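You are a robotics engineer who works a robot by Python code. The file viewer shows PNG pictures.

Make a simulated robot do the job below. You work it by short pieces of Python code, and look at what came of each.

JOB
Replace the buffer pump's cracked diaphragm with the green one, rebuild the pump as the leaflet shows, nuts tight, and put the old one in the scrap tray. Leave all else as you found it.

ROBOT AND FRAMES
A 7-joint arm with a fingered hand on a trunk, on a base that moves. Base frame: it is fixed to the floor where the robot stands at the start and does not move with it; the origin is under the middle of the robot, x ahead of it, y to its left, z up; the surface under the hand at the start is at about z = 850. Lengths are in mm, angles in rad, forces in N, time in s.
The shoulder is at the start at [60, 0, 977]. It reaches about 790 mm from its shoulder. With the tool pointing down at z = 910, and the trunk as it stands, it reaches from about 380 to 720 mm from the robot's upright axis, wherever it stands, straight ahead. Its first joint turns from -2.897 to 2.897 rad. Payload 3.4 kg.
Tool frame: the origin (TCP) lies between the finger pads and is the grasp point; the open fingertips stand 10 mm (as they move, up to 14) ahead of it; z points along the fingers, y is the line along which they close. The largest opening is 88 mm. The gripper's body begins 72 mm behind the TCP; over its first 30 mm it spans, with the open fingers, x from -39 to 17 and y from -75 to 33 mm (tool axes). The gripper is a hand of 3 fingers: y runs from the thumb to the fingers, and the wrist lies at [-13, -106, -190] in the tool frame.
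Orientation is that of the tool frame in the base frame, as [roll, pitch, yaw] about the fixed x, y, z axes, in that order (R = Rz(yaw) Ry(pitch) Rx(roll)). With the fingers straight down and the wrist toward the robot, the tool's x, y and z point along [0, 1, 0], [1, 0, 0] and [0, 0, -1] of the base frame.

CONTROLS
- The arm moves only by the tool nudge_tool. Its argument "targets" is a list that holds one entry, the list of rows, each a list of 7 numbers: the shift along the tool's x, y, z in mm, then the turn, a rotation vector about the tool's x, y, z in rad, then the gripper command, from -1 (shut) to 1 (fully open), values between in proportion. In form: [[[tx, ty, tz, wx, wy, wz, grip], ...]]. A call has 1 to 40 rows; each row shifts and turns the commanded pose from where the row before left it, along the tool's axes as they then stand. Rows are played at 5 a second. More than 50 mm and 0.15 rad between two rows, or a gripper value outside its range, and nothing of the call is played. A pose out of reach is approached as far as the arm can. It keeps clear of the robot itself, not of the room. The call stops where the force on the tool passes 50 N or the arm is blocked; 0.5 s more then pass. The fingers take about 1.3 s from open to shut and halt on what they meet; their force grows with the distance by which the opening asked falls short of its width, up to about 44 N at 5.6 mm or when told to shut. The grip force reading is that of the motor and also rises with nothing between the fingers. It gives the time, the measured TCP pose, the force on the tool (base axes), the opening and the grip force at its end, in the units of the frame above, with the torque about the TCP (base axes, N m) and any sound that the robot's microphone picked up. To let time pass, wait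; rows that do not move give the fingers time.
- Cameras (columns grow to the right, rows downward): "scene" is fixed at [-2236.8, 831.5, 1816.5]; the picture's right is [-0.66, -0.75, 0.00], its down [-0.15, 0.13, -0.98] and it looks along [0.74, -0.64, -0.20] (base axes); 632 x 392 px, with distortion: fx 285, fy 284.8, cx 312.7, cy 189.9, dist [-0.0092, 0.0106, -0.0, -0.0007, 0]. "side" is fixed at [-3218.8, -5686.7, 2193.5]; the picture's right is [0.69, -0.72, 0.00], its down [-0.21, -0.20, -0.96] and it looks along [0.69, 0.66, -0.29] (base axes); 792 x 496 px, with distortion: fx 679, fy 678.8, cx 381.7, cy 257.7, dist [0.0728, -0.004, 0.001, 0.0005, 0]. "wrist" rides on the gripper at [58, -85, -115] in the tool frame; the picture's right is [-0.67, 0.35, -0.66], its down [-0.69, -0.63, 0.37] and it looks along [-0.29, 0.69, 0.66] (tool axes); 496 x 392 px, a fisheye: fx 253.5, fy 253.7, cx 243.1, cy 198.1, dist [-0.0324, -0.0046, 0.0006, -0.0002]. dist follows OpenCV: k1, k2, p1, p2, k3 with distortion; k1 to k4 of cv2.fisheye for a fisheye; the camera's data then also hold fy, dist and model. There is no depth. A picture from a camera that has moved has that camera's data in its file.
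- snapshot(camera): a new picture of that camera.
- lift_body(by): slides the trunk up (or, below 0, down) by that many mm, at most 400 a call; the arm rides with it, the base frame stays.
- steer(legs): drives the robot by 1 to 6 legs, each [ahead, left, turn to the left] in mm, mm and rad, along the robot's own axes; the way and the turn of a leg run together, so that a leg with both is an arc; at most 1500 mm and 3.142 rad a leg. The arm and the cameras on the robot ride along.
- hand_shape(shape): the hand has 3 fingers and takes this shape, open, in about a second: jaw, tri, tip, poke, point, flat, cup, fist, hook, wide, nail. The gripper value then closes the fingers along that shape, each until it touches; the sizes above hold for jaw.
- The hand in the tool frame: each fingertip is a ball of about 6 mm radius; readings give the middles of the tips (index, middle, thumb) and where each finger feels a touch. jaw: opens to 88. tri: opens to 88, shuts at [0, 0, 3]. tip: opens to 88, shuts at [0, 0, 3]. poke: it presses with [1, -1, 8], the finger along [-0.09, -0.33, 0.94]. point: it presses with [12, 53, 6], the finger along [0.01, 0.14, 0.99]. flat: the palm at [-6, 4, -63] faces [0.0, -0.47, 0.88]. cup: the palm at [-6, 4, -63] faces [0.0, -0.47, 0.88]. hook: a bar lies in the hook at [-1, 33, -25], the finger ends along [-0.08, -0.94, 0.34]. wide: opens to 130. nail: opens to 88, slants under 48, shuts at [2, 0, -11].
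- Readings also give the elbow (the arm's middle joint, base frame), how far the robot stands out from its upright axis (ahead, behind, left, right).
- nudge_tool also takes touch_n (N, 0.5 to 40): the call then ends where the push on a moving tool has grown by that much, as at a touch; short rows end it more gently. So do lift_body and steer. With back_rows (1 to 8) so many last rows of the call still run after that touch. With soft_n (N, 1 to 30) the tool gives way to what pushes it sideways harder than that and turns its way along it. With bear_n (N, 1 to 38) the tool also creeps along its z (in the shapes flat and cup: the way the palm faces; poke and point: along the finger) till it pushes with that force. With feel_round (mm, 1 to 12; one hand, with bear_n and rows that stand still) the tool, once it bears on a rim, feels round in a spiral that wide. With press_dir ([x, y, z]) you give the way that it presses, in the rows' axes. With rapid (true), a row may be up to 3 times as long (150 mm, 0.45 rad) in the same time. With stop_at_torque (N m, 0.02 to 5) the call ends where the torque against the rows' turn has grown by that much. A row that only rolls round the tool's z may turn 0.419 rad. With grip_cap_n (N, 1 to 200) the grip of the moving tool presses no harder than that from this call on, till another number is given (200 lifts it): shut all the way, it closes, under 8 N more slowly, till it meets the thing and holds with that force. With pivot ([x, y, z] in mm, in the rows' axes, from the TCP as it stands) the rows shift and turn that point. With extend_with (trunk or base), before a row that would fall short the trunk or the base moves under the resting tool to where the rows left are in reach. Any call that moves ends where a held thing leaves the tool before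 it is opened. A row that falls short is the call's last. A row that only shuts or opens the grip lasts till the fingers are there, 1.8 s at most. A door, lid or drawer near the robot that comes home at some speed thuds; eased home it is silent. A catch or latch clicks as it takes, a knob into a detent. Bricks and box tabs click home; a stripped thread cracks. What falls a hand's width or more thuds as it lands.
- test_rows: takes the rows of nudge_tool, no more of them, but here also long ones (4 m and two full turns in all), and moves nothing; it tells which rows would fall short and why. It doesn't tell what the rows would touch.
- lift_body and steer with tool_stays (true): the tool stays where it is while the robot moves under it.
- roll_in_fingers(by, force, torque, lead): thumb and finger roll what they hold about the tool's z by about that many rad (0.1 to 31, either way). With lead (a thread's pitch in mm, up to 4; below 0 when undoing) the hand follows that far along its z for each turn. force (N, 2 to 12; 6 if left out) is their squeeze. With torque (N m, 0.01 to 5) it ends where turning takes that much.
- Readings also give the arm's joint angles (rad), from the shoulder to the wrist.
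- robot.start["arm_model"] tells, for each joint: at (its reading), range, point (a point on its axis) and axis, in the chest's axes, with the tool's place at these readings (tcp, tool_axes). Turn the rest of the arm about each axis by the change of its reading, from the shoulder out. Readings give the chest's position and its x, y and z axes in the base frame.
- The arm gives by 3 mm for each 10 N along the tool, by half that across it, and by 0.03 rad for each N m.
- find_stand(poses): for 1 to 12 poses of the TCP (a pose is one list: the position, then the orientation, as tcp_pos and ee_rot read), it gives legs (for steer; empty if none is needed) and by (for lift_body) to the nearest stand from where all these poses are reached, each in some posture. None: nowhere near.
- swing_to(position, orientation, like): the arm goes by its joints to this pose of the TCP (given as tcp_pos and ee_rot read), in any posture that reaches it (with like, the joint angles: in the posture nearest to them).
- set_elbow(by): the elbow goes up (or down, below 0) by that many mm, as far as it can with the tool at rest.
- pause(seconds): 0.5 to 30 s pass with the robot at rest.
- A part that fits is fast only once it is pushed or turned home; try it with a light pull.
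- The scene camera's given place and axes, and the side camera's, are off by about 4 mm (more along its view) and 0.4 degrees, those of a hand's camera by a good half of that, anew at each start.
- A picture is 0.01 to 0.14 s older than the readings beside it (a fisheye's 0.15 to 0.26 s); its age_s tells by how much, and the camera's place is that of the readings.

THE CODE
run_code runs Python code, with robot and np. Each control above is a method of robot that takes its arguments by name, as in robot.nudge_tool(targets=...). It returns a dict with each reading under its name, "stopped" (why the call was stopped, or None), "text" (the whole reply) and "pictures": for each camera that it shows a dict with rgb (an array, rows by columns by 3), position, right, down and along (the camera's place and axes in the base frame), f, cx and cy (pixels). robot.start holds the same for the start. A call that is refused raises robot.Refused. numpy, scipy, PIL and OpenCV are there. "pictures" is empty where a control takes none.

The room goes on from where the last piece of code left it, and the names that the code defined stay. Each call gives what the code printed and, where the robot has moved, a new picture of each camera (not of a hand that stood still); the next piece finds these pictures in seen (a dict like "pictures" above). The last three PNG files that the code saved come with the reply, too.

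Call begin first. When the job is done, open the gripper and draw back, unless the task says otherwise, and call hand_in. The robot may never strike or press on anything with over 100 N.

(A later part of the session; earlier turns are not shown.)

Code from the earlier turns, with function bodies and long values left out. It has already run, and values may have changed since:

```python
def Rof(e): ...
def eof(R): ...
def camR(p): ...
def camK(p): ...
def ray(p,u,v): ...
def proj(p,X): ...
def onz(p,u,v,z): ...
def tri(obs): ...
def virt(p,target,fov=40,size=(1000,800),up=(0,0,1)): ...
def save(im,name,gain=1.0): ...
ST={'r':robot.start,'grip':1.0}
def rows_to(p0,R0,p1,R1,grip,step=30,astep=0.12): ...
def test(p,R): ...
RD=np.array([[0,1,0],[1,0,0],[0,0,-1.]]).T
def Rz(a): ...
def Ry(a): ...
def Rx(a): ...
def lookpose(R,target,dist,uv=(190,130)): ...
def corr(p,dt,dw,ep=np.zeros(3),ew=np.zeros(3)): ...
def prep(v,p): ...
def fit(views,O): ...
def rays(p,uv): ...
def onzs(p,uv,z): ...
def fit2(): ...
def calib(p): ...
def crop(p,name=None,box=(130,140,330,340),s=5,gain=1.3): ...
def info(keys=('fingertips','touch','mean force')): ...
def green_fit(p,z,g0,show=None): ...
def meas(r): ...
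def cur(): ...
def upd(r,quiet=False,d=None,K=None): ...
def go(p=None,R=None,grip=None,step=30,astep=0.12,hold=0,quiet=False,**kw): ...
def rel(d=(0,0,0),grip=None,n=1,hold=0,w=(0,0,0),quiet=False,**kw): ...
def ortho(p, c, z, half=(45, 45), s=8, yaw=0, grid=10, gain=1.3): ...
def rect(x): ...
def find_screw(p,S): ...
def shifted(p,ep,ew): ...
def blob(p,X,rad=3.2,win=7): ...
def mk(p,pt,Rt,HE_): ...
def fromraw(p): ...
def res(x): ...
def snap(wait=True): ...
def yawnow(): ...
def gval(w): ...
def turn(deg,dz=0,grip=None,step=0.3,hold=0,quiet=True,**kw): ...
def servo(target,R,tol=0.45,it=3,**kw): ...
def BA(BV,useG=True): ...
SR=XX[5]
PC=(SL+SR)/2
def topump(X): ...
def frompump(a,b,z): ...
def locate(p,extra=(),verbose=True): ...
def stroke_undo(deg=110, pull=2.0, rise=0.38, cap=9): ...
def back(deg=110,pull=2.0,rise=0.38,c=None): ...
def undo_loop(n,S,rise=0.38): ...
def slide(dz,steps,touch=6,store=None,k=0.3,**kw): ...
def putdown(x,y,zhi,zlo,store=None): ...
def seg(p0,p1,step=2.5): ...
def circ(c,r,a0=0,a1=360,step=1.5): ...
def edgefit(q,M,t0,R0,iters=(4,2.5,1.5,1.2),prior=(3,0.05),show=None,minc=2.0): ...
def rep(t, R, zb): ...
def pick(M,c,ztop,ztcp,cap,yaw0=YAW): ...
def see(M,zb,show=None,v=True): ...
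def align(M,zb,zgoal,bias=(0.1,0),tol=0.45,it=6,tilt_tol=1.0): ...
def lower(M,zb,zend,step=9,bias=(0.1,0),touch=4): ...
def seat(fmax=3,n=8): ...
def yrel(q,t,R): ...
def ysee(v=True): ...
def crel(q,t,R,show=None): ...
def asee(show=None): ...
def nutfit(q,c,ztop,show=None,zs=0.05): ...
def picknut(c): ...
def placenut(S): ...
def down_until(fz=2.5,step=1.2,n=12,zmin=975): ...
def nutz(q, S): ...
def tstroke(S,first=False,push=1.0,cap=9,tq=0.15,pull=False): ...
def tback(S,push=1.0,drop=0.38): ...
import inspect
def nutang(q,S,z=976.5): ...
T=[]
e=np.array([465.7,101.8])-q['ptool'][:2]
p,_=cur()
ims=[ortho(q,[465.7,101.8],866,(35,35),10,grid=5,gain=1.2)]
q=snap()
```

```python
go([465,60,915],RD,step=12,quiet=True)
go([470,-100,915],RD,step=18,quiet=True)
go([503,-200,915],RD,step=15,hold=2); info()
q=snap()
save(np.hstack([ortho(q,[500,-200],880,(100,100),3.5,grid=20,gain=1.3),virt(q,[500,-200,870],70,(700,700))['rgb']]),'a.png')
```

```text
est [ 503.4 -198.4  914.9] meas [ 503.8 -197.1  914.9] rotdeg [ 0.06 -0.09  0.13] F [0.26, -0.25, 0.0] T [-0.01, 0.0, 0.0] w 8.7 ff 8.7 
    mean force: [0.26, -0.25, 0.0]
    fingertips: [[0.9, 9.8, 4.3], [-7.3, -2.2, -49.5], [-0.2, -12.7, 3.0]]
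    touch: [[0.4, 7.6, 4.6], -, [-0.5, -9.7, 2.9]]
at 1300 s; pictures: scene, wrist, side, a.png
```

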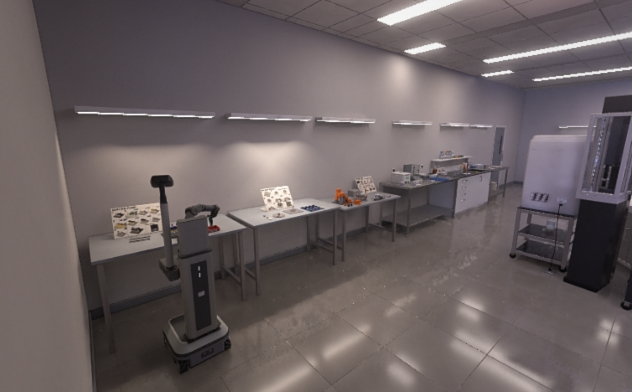

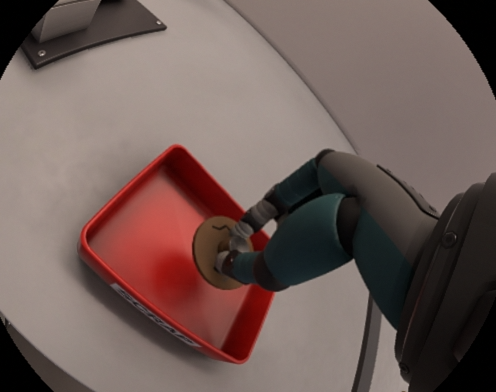

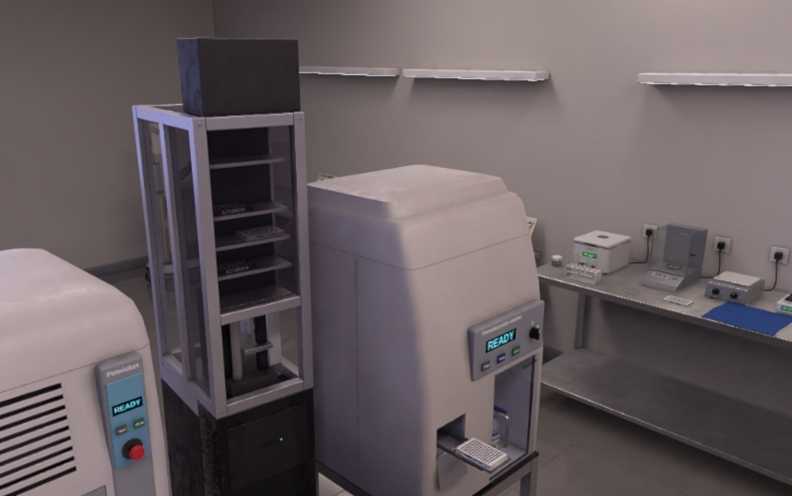

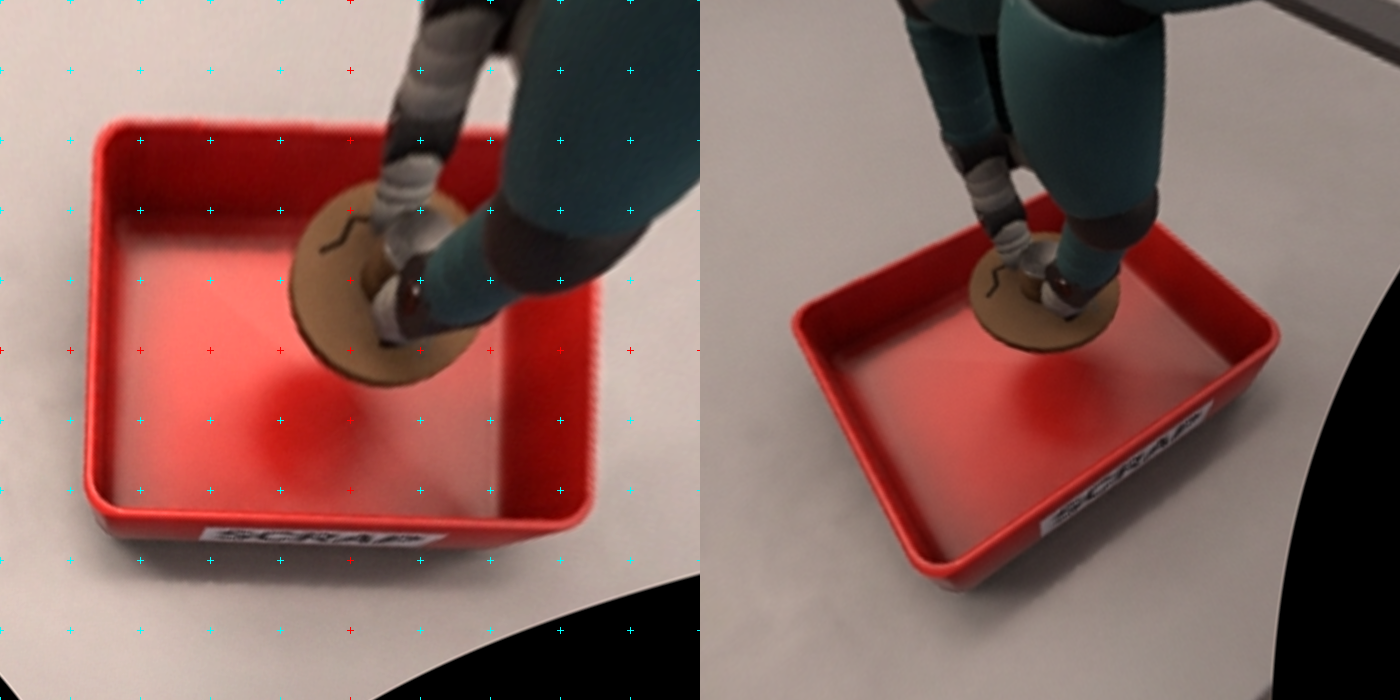

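```python
go([505,-198,880],RD,step=6,hold=1,touch_n=3)
r=rel([0,0,-17],n=14,touch_n=1.5); r=rel(hold=3); info()
if ST['p'][2]<873:
    rel(grip=gval(33),hold=2)
    rel([0,0,50],n=6,hold=1)
q=snap()
save(virt(q,[503,-198,865],70,(700,700))['rgb'],'a.png',1.3)
```

```text
est [ 505.3 -198.3  880.1] meas [ 506.  -199.1  880.3] rotdeg [-0.11 -0.09  0.07] F [0.4, 0.4, 0.1] T [-0.01, 0.0, 0.02] w 8.1 ff 8.9 
est [ 505.5 -198.   867.8] meas [ 505.5 -198.   867.8] rotdeg [-0.11 -0.21  0.07] F [-0.3, 0.5, 1.5] T [0.01, -0.03, -0.02] w 8.1 ff 9.0 STOP stopped in row 13: the force on the tool changed by as much as was asked; the commanded po
est [ 505.5 -198.   867.8] meas [ 505.4 -198.   867.9] rotdeg [-0.11 -0.09  0.07] F [0.28, -0.18, 0.92] T [-0.01, 0.0, 0.01] w 8.1 ff 8.9 
    mean force: [0.28, -0.18, 0.92]
    fingertips: [[0.9, 9.8, 4.3], [-7.3, -2.2, -49.5], [1.0, -12.9, 3.0]]
    touch: [[1.2, 6.6, 4.4], -, [-0.1, -8.6, 1.8]]
est [ 505.4 -198.   867.7] meas [ 505.4 -198.1  867.4] rotdeg [-0.11 -0.09  0.07] F [0.13, 0.13, 0.68] T [-0.02, 0.02, 0.0] w 32.7 ff 0.1 
est [ 506.3 -198.3  918.1] meas [ 507.  -198.6  918.5] rotdeg [-0.23 -0.09  0.07] F [-0.2, -0.5, 0.8] T [-0.04, 0.0, 0.0] w 32.7 ff 0.1
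at 1310 s; pictures: scene, wrist, side, a.png
```

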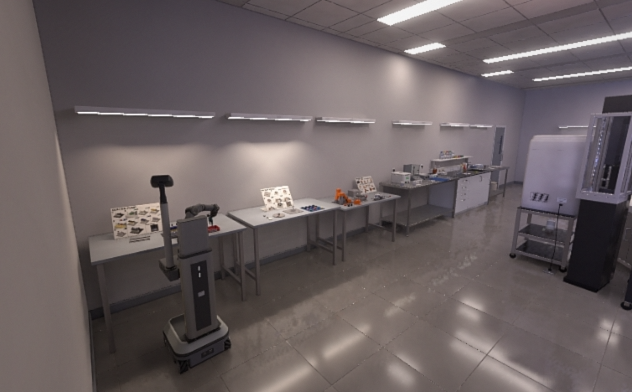

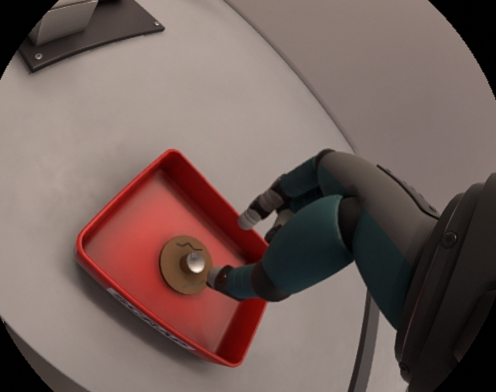

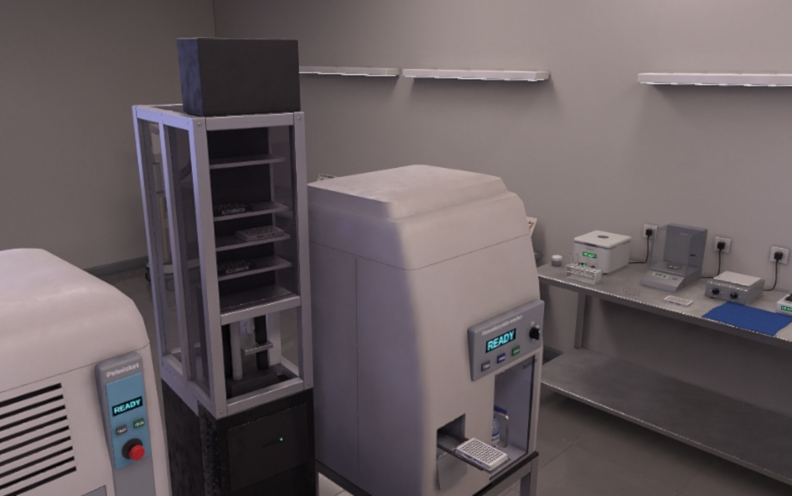

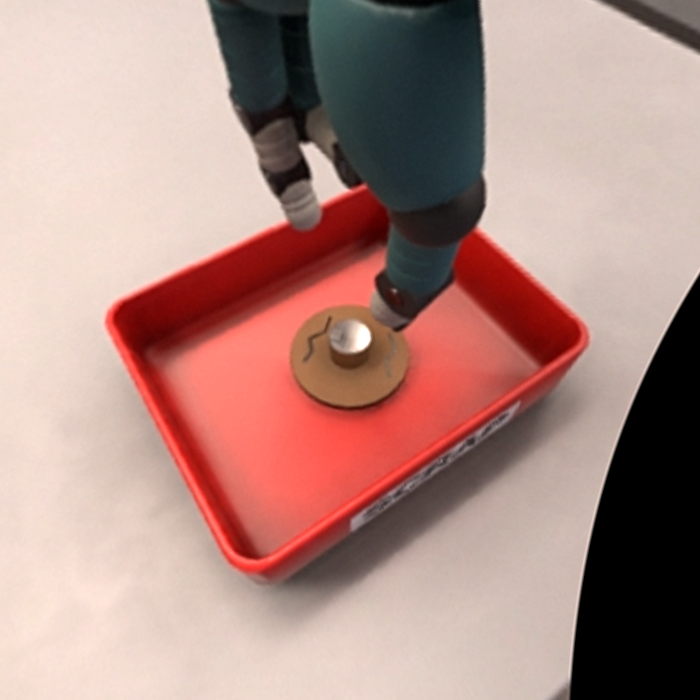

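```python
go([490,-180,1010],RD,step=25,quiet=True)
go([480,70,1010],RD,step=25,quiet=True)
go([475,55,935],Ry(-25)@RD,step=15,hold=2)
q=locate(snap())
save(virt(q,[PC[0],PC[1],935],60,(1100,900))['rgb'],'a.png',1.5)
go([480,70,1020],RD,step=15,quiet=True)
go([640,120,1040],Ry(-25)@RD,step=20,hold=2)
q=snap()
save(virt(q,[850,230,990],100,(1300,1000))['rgb'],'b.png',1.2)
```

```text
est [474.8  55.1 936.5] meas [474.7  55.2 937.8] rotdeg [  0.14 -24.44  -0.19] F [0.79, -0.33, -0.47] T [0.01, -0.02, -0.01] w 32.7 ff 0.0 
locate n 2 tool [475.48  54.53 937.  ] shift [ 0.65 -0.58  0.46] rot mrad [ 0.  -0.2 -0.3] res 0.2
est [ 639.7  119.1 1039.9] meas [ 639.4  118.4 1039.9] rotdeg [  0.08 -24.73   0.11] F [0.83, 0.2, 0.43] T [0.04, -0.01, 0.0] w 32.7 ff 0.0
at 1321 s; pictures: scene, wrist, side, a.png, b.png
```

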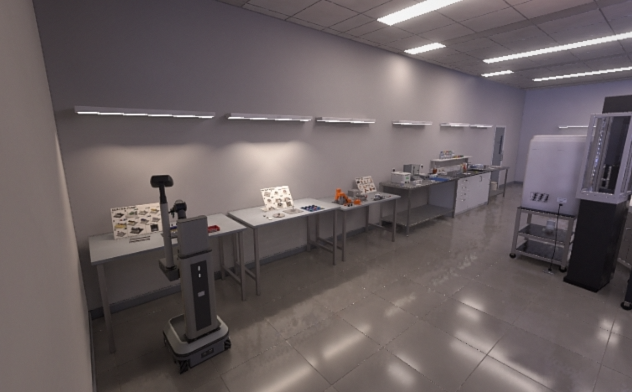

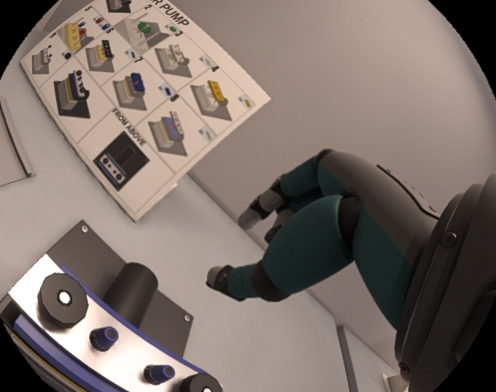

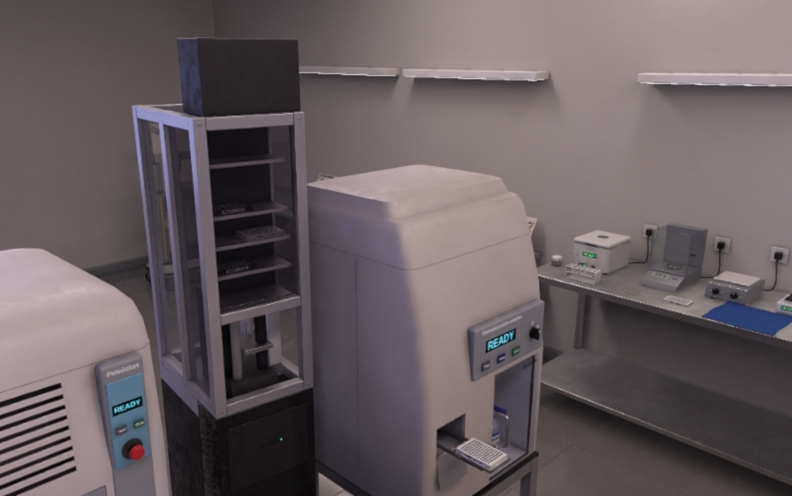

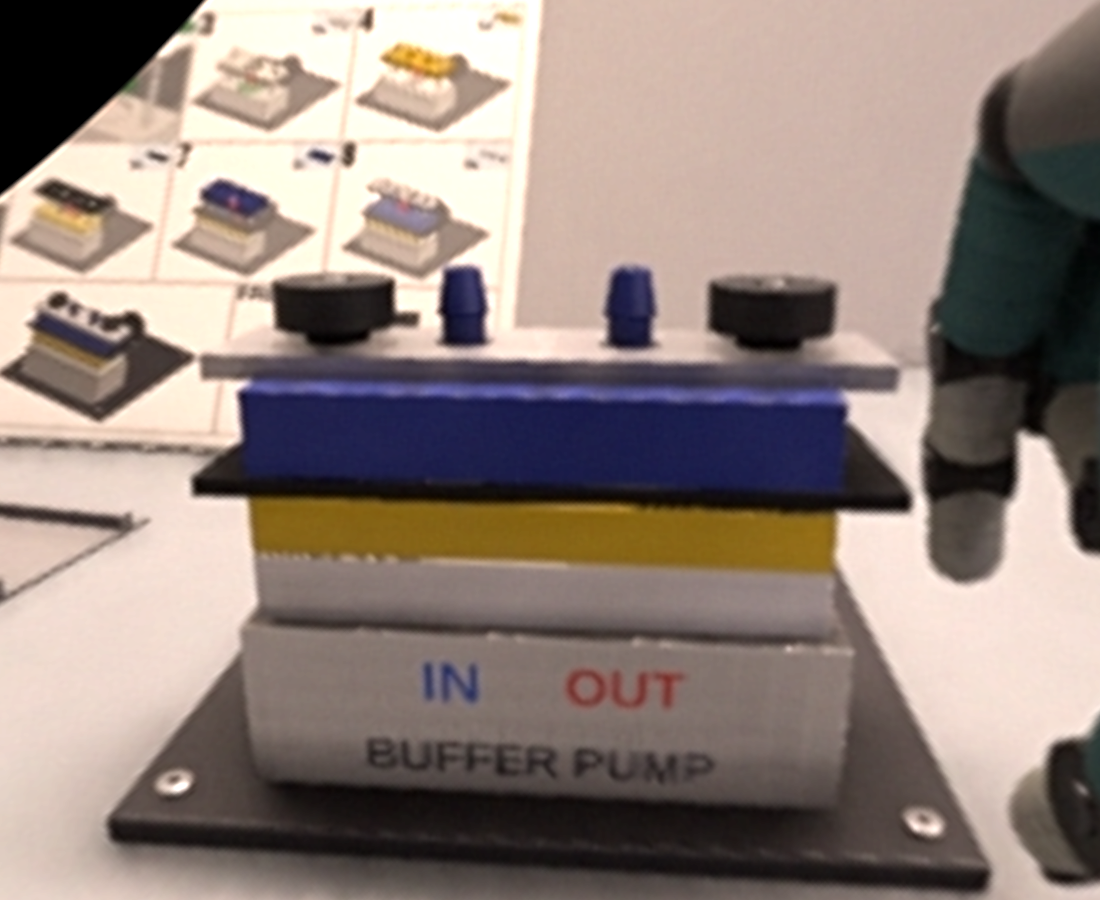

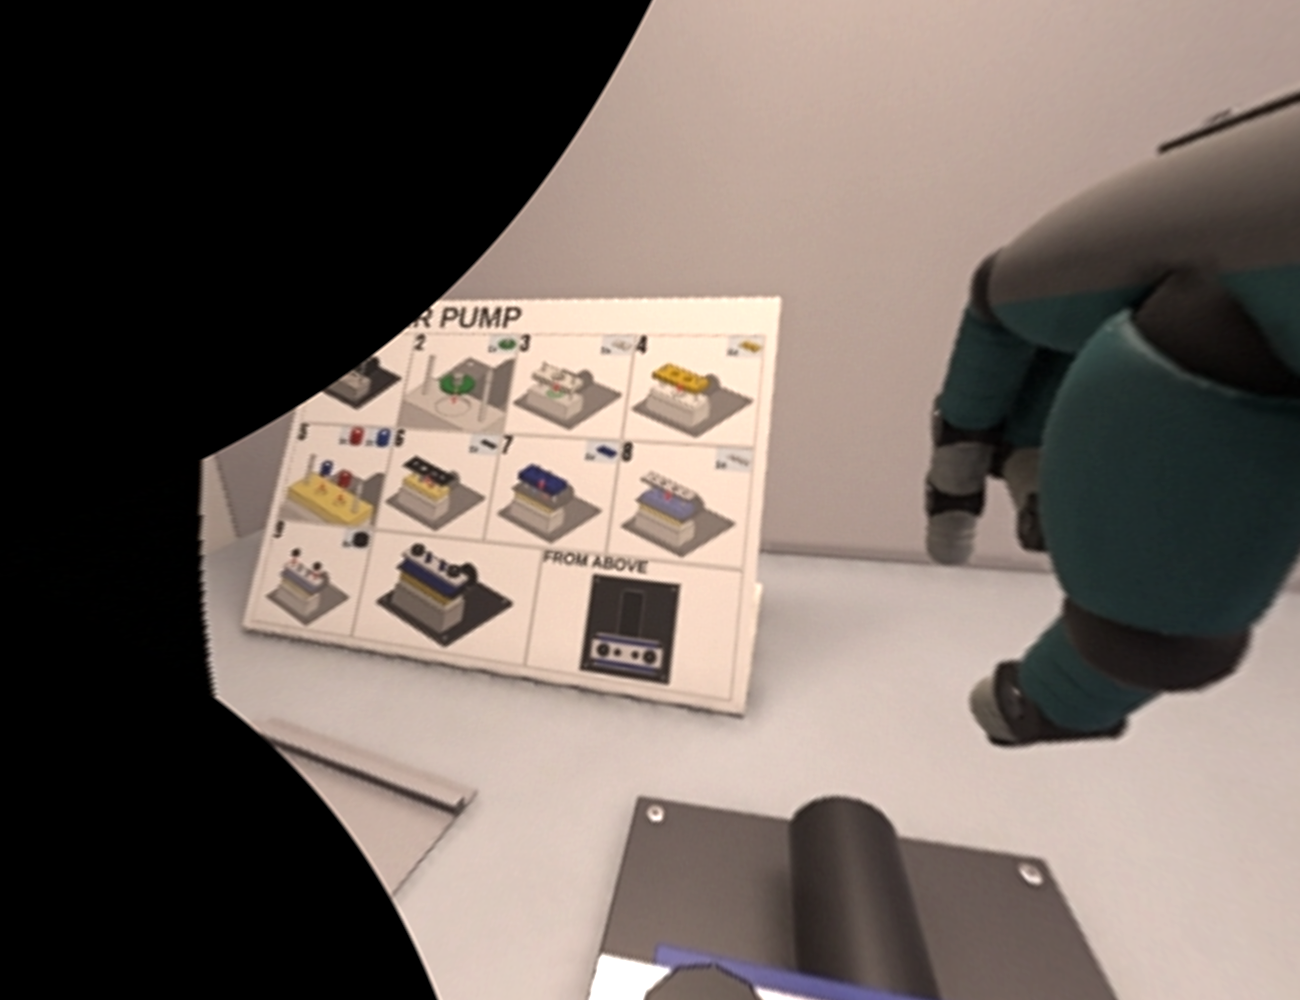

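```python
go([560,120,1075],Ry(-10)@RD,grip=1,step=25,quiet=True)
go([450,120,1110],Ry(-10)@RD,step=25,hold=2,grip_cap_n=200)
r=robot.pause(seconds=2); print(r['text'])
q=snap()
save(virt(q,[560,120,860],110,(1300,1000))['rgb'],'a.png',1.2)
```

```text
est [ 449.7  120.5 1110.1] meas [ 449.4  120.9 1110.1] rotdeg [  0.3 -10.    0.1] F [-0.23, 0.26, -0.12] T [-0.01, 0.0, -0.04] w 76.3 ff 0.1 
t: 1326.7
tcp_pos: [449.8, 121.3, 1110.1]
ee_rot: [2.967, -0.005, 1.573]
wrist_force: [0.3, -0.1, -0.1]
mean force: [0.02, 0.02, -0.01]
torque: [0.02, -0.06, -0.05]
grip_width: 76.3
finger_force: 0.1
shape: tip
fingertips: [[0.3, 48.9, 1.7], [-6.7, -2.6, -38.7], [-0.6, -50.2, 1.2]]
joint angles: [-0.059, -0.459, -0.248, 1.951, 0.066, 0.831, -0.232]
elbow: [11.5, 160.7, 1224.0]
trunk travel left (down, up): [-449.0, 141.0]
robot x, y, heading: [36.0, 174.3, 0.001]
stands out: [471.0, 250.0, 258.0, 256.0]
chest position: [34.9, 175.8, 976.0]
chest axes: [[1.0, 0.0024, 0.0007], [-0.0024, 1.0, -0.0004], [-0.0007, 0.0004, 1.0]]
at 1327 s; pictures: scene, wrist, side, a.png
```

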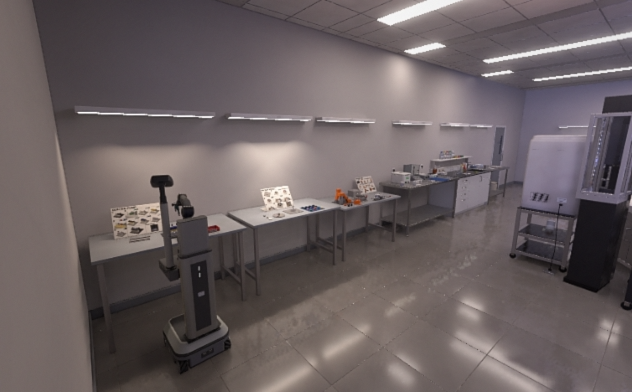

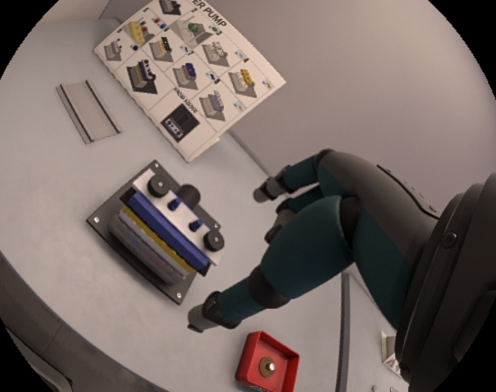

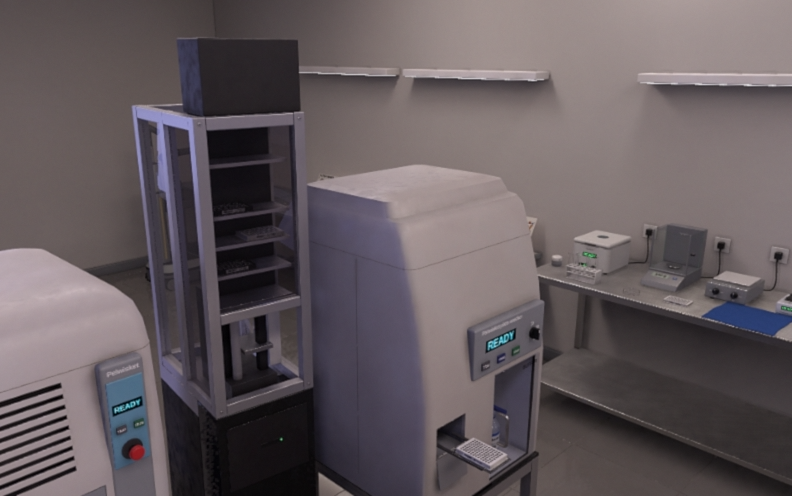

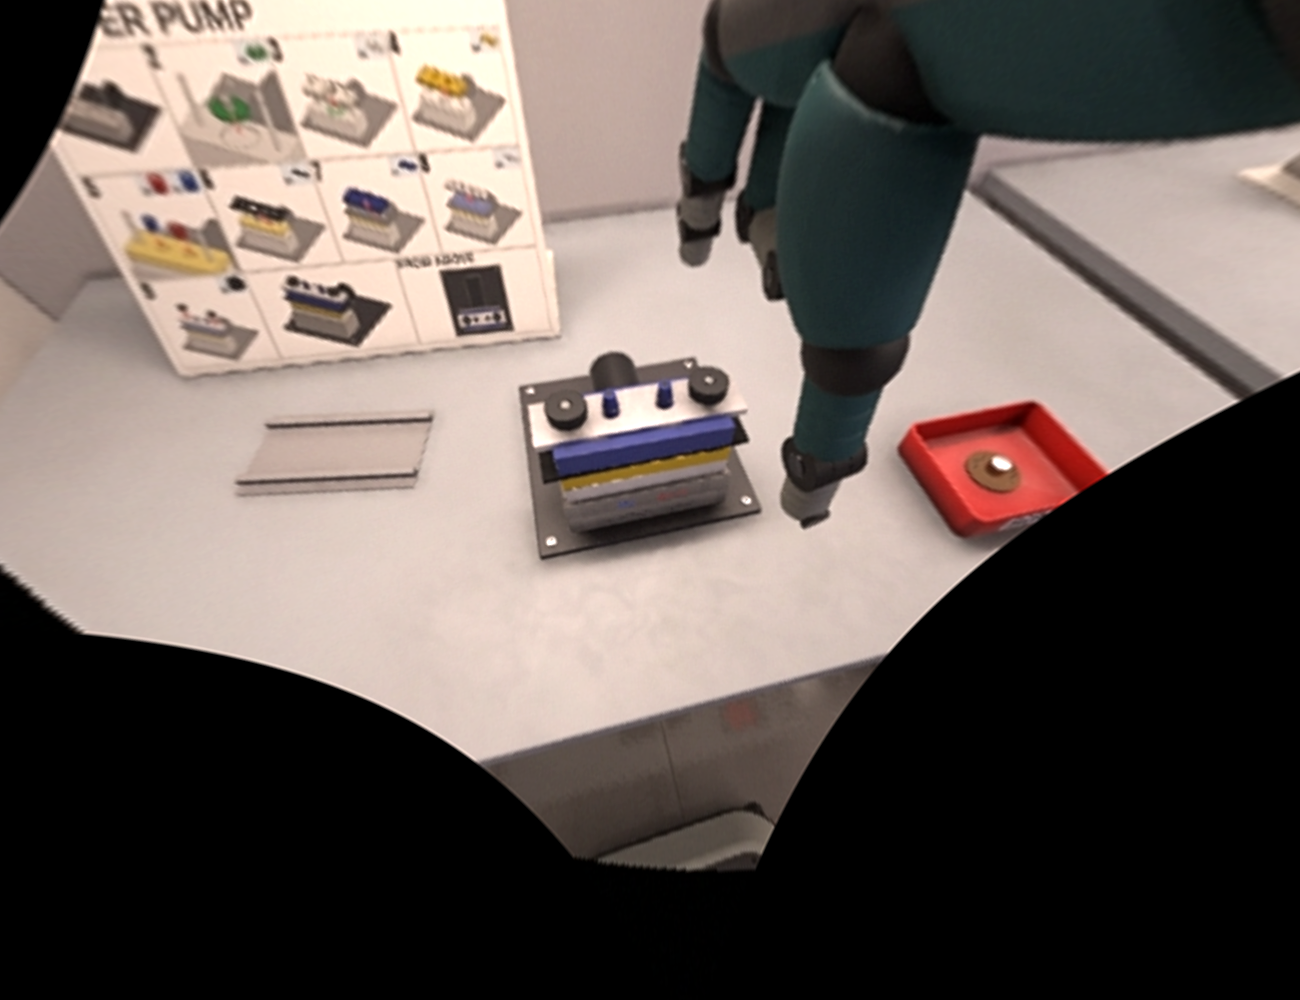

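Request:
hand_in()

```text
Handed in.
```

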